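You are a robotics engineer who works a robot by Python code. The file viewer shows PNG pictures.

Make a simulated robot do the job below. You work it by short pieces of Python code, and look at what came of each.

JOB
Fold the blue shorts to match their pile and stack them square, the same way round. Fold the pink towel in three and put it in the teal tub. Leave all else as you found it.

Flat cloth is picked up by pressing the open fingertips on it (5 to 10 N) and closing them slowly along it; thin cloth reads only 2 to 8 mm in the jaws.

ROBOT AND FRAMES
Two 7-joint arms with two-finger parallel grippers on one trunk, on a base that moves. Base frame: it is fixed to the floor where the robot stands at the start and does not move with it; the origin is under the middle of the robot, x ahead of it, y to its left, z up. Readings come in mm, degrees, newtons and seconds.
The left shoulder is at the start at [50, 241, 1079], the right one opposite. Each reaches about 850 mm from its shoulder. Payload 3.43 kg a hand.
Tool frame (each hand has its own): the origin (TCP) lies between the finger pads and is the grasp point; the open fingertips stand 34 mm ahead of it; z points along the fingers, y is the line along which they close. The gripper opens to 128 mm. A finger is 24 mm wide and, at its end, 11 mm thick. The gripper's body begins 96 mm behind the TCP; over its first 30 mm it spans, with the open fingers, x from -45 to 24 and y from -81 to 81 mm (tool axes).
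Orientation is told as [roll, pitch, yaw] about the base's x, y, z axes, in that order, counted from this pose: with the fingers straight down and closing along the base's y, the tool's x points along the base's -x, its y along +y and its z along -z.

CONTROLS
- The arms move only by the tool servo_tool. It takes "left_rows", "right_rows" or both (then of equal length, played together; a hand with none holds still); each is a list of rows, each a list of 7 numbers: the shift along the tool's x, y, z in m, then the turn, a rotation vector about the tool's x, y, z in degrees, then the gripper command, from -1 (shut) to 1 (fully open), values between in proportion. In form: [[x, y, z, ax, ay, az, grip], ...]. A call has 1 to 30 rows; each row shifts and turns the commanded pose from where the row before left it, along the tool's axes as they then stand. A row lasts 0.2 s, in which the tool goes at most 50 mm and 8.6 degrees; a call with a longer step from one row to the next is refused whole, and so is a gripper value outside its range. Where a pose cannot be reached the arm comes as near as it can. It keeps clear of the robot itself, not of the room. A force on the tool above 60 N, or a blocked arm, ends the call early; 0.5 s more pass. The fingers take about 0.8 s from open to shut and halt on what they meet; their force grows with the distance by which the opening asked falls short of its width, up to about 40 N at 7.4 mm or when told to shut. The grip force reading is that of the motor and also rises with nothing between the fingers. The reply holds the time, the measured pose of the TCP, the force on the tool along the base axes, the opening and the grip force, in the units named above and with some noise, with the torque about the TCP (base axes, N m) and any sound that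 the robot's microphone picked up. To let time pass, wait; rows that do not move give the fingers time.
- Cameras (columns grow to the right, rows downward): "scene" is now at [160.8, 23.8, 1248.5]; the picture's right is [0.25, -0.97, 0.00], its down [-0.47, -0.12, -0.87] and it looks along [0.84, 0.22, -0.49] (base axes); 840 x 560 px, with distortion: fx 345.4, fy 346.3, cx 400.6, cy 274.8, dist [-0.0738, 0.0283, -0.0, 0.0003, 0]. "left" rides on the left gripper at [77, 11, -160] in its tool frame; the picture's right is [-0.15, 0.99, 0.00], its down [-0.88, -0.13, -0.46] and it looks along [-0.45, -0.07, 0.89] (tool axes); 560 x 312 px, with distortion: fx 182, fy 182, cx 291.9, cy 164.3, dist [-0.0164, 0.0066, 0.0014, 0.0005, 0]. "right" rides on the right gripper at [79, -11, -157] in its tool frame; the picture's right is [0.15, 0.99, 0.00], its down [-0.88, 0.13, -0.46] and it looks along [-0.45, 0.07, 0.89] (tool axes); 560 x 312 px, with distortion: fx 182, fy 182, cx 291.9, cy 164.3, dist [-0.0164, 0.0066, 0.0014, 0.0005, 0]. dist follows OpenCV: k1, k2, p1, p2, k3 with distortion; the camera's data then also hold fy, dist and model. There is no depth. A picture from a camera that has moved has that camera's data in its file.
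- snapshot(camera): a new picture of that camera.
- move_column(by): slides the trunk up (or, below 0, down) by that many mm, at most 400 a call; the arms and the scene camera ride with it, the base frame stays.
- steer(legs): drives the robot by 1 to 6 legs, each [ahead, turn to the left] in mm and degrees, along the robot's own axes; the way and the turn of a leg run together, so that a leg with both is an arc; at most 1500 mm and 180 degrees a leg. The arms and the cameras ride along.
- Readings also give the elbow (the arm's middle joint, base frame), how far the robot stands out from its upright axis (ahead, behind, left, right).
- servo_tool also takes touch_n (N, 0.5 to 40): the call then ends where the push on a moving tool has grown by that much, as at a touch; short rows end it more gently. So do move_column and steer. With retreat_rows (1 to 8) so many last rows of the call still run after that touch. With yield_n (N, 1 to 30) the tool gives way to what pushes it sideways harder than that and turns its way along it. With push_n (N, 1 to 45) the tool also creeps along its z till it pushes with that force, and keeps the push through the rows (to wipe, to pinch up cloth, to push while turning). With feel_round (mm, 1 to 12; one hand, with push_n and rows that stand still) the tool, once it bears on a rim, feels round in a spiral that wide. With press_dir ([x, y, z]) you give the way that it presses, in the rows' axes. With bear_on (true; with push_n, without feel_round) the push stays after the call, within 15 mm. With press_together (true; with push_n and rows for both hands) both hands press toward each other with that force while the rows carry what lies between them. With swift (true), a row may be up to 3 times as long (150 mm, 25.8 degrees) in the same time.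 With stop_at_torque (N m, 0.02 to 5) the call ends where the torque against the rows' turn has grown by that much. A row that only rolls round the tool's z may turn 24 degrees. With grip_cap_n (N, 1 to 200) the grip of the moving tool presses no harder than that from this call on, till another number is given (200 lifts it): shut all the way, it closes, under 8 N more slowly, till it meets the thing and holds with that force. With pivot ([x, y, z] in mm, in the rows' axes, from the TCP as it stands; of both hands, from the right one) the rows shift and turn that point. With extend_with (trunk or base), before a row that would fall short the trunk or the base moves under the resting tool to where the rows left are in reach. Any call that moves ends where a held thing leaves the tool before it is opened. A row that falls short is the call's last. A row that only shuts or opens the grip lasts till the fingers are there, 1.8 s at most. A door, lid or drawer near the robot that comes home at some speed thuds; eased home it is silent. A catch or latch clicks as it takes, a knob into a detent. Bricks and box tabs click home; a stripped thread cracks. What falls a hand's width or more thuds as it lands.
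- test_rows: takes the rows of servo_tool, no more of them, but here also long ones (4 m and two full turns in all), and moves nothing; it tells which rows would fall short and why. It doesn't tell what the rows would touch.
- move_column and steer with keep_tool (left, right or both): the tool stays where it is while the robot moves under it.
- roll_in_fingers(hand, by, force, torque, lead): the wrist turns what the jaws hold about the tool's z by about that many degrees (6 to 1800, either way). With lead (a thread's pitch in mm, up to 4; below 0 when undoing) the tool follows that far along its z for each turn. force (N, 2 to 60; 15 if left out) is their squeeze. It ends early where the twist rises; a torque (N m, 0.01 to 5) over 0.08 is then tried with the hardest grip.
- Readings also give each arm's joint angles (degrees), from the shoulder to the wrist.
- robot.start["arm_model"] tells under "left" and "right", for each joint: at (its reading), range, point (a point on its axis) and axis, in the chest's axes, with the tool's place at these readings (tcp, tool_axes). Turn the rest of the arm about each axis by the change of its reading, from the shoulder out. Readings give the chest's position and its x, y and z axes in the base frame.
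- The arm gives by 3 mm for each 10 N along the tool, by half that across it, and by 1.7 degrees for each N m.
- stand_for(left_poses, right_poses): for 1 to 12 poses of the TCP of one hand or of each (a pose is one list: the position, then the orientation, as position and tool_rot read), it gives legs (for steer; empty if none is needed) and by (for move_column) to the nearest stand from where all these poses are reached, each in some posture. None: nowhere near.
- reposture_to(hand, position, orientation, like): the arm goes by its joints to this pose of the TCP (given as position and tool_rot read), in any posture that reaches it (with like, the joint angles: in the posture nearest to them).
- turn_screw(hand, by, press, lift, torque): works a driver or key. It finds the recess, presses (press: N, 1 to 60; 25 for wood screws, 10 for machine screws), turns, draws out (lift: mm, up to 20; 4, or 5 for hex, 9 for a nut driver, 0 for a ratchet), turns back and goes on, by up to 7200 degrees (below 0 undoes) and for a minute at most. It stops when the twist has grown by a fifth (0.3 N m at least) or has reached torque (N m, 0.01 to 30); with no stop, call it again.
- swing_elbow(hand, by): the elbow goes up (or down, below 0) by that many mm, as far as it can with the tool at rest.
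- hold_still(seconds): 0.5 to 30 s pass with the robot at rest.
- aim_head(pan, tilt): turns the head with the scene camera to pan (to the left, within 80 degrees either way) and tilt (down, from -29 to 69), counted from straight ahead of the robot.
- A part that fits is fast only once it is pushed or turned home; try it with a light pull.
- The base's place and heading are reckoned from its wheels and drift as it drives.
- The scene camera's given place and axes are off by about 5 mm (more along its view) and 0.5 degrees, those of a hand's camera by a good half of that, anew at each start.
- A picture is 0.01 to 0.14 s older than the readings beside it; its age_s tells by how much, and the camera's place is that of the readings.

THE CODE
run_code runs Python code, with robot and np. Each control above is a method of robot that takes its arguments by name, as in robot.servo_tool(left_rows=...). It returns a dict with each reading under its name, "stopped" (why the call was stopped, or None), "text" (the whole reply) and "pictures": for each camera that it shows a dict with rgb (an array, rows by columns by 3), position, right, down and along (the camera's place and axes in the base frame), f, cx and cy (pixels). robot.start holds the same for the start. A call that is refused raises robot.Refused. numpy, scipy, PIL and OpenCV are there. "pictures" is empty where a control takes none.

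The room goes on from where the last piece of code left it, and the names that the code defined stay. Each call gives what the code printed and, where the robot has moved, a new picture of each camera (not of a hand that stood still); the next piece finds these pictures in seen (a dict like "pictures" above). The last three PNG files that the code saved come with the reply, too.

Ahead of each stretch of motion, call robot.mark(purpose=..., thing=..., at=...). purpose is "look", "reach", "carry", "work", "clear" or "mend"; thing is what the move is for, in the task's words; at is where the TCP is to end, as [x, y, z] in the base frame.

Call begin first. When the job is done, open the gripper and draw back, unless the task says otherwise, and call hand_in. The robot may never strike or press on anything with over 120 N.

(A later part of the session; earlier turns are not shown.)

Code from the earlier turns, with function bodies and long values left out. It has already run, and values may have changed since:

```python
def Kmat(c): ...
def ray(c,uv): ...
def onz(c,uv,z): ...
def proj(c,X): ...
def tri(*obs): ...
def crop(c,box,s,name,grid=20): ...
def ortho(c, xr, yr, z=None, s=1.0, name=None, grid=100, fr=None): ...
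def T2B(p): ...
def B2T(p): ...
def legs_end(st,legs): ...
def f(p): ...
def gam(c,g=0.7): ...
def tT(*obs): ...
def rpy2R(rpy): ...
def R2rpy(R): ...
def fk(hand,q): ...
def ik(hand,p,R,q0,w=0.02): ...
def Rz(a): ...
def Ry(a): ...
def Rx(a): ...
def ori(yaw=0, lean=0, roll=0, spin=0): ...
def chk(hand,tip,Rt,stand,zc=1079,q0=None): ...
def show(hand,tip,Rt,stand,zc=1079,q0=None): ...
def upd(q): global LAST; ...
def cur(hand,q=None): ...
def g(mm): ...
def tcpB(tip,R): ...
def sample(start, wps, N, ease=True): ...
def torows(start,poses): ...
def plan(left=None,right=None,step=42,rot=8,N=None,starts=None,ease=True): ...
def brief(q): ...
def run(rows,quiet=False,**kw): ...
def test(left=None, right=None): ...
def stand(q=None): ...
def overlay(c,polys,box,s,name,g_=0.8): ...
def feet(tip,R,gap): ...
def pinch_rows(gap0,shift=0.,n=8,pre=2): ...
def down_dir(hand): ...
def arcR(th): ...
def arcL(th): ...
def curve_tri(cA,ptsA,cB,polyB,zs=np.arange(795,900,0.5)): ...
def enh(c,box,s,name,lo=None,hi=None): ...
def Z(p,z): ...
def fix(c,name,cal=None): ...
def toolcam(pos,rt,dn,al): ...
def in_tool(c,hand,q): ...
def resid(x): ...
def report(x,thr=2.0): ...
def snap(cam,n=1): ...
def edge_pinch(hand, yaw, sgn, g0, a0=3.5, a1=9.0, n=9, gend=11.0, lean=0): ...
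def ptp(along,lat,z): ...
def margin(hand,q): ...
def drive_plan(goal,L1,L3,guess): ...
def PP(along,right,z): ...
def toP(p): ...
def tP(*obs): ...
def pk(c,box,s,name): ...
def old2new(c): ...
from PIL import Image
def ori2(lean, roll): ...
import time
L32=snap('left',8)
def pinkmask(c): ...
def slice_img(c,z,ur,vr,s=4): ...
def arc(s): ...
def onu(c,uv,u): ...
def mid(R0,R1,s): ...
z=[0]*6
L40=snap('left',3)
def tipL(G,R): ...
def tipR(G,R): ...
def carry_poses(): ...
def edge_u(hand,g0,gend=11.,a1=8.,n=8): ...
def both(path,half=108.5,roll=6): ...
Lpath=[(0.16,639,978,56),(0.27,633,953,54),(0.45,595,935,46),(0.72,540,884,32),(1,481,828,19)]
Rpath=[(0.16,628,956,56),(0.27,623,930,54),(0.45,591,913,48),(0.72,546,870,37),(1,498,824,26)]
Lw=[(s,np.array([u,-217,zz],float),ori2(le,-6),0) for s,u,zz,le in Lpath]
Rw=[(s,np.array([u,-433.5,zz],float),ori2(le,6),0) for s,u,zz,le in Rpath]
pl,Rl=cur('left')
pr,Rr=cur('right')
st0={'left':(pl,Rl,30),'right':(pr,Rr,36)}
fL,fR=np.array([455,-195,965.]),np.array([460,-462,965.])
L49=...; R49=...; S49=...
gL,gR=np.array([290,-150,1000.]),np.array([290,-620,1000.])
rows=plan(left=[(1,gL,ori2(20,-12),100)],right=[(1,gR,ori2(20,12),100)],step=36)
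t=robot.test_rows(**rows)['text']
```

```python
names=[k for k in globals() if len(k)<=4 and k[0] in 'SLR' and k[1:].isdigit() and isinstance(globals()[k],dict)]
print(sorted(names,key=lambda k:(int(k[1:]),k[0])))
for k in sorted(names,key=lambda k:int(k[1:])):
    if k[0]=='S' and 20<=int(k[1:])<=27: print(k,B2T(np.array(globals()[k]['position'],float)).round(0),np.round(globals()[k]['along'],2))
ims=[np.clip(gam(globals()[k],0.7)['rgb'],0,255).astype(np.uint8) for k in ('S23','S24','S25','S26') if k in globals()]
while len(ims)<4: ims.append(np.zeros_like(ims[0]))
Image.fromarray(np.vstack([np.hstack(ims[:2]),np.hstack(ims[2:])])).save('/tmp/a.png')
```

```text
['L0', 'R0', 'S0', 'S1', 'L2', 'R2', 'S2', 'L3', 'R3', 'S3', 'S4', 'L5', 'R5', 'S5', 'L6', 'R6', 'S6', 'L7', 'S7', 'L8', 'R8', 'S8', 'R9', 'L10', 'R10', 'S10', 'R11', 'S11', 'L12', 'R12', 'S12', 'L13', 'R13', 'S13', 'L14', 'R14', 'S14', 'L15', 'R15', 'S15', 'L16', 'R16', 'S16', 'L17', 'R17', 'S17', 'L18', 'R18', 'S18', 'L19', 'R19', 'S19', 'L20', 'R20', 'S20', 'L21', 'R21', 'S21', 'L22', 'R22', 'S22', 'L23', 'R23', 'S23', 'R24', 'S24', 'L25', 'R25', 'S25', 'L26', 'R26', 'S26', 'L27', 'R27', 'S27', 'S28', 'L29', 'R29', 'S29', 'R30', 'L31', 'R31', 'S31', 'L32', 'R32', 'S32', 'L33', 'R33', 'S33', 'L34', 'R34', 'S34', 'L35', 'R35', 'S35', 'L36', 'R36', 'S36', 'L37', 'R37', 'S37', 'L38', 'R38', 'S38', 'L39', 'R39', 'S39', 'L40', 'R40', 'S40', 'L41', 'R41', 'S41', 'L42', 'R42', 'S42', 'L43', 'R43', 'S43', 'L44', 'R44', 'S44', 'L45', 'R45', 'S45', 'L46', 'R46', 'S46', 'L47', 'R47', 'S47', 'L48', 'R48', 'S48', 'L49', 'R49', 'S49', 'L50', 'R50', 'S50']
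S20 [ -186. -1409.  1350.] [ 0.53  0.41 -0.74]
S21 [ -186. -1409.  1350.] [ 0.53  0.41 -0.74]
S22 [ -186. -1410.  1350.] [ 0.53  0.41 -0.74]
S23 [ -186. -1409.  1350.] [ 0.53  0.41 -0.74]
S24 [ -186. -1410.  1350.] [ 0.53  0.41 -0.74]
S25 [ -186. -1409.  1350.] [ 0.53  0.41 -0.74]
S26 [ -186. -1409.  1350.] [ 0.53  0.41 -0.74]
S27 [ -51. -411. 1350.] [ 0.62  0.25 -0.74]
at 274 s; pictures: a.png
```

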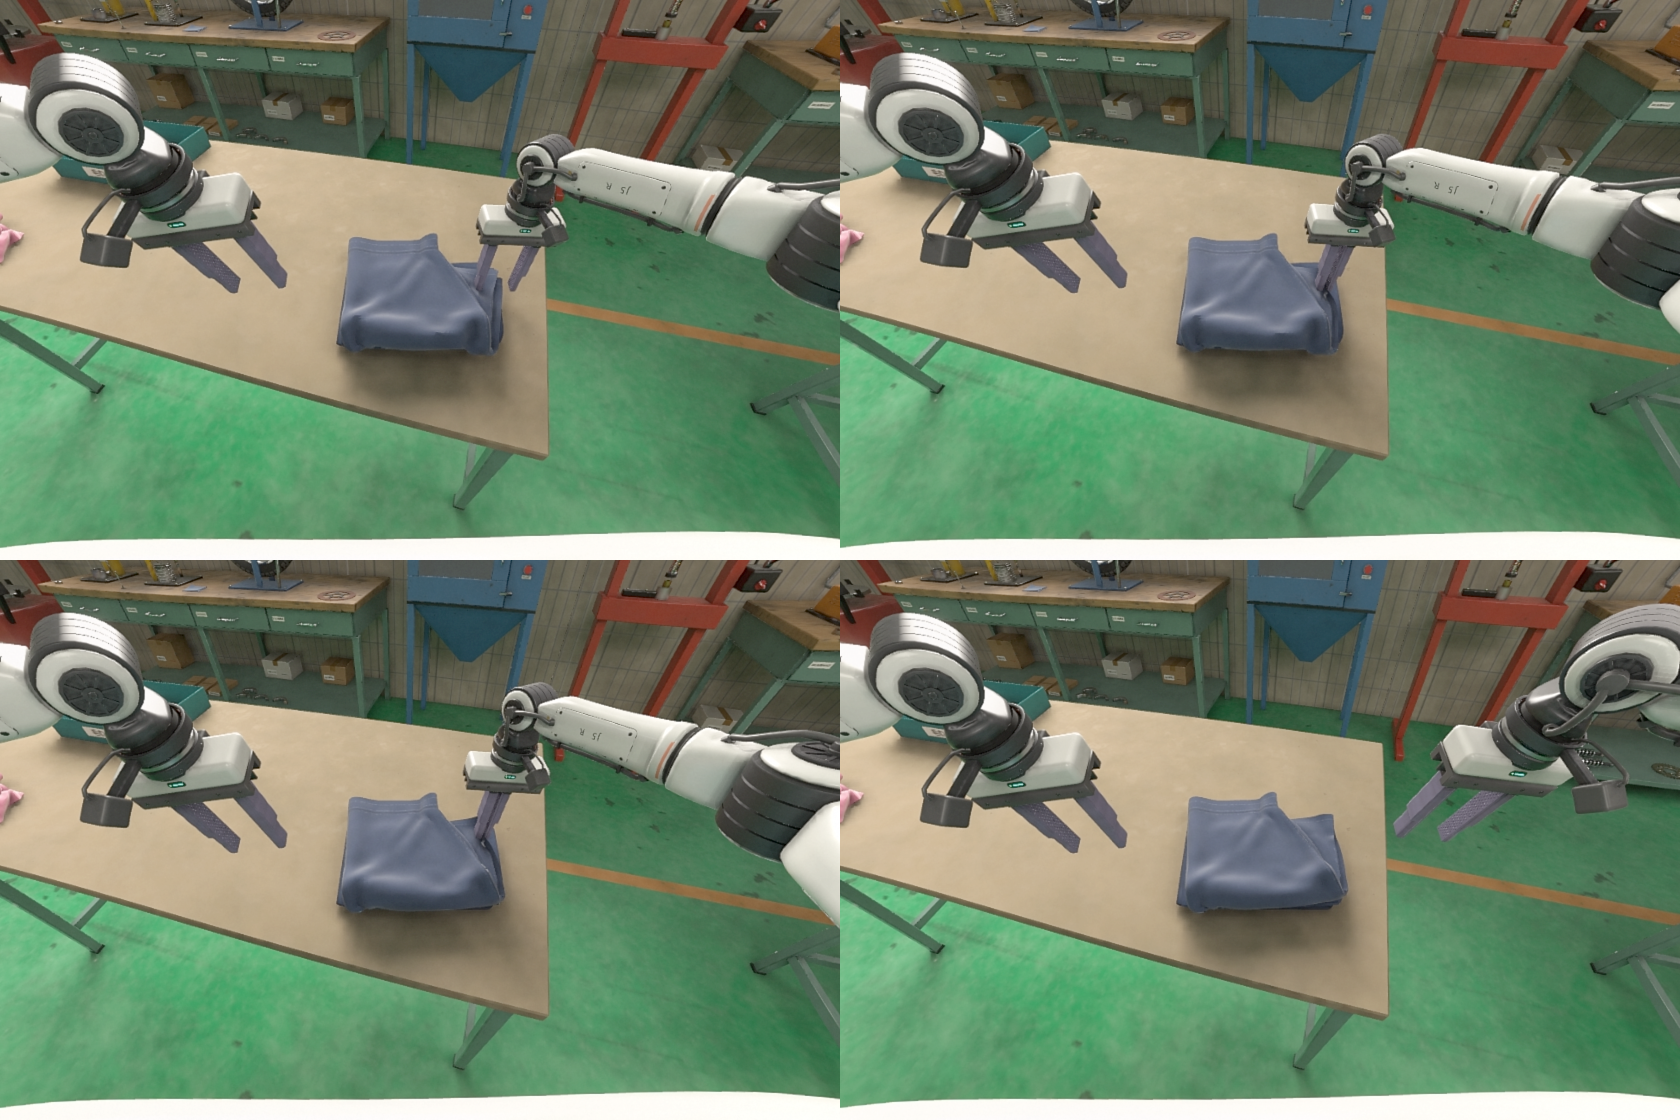

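Request:
hand_in()

```text
Handed in.
```

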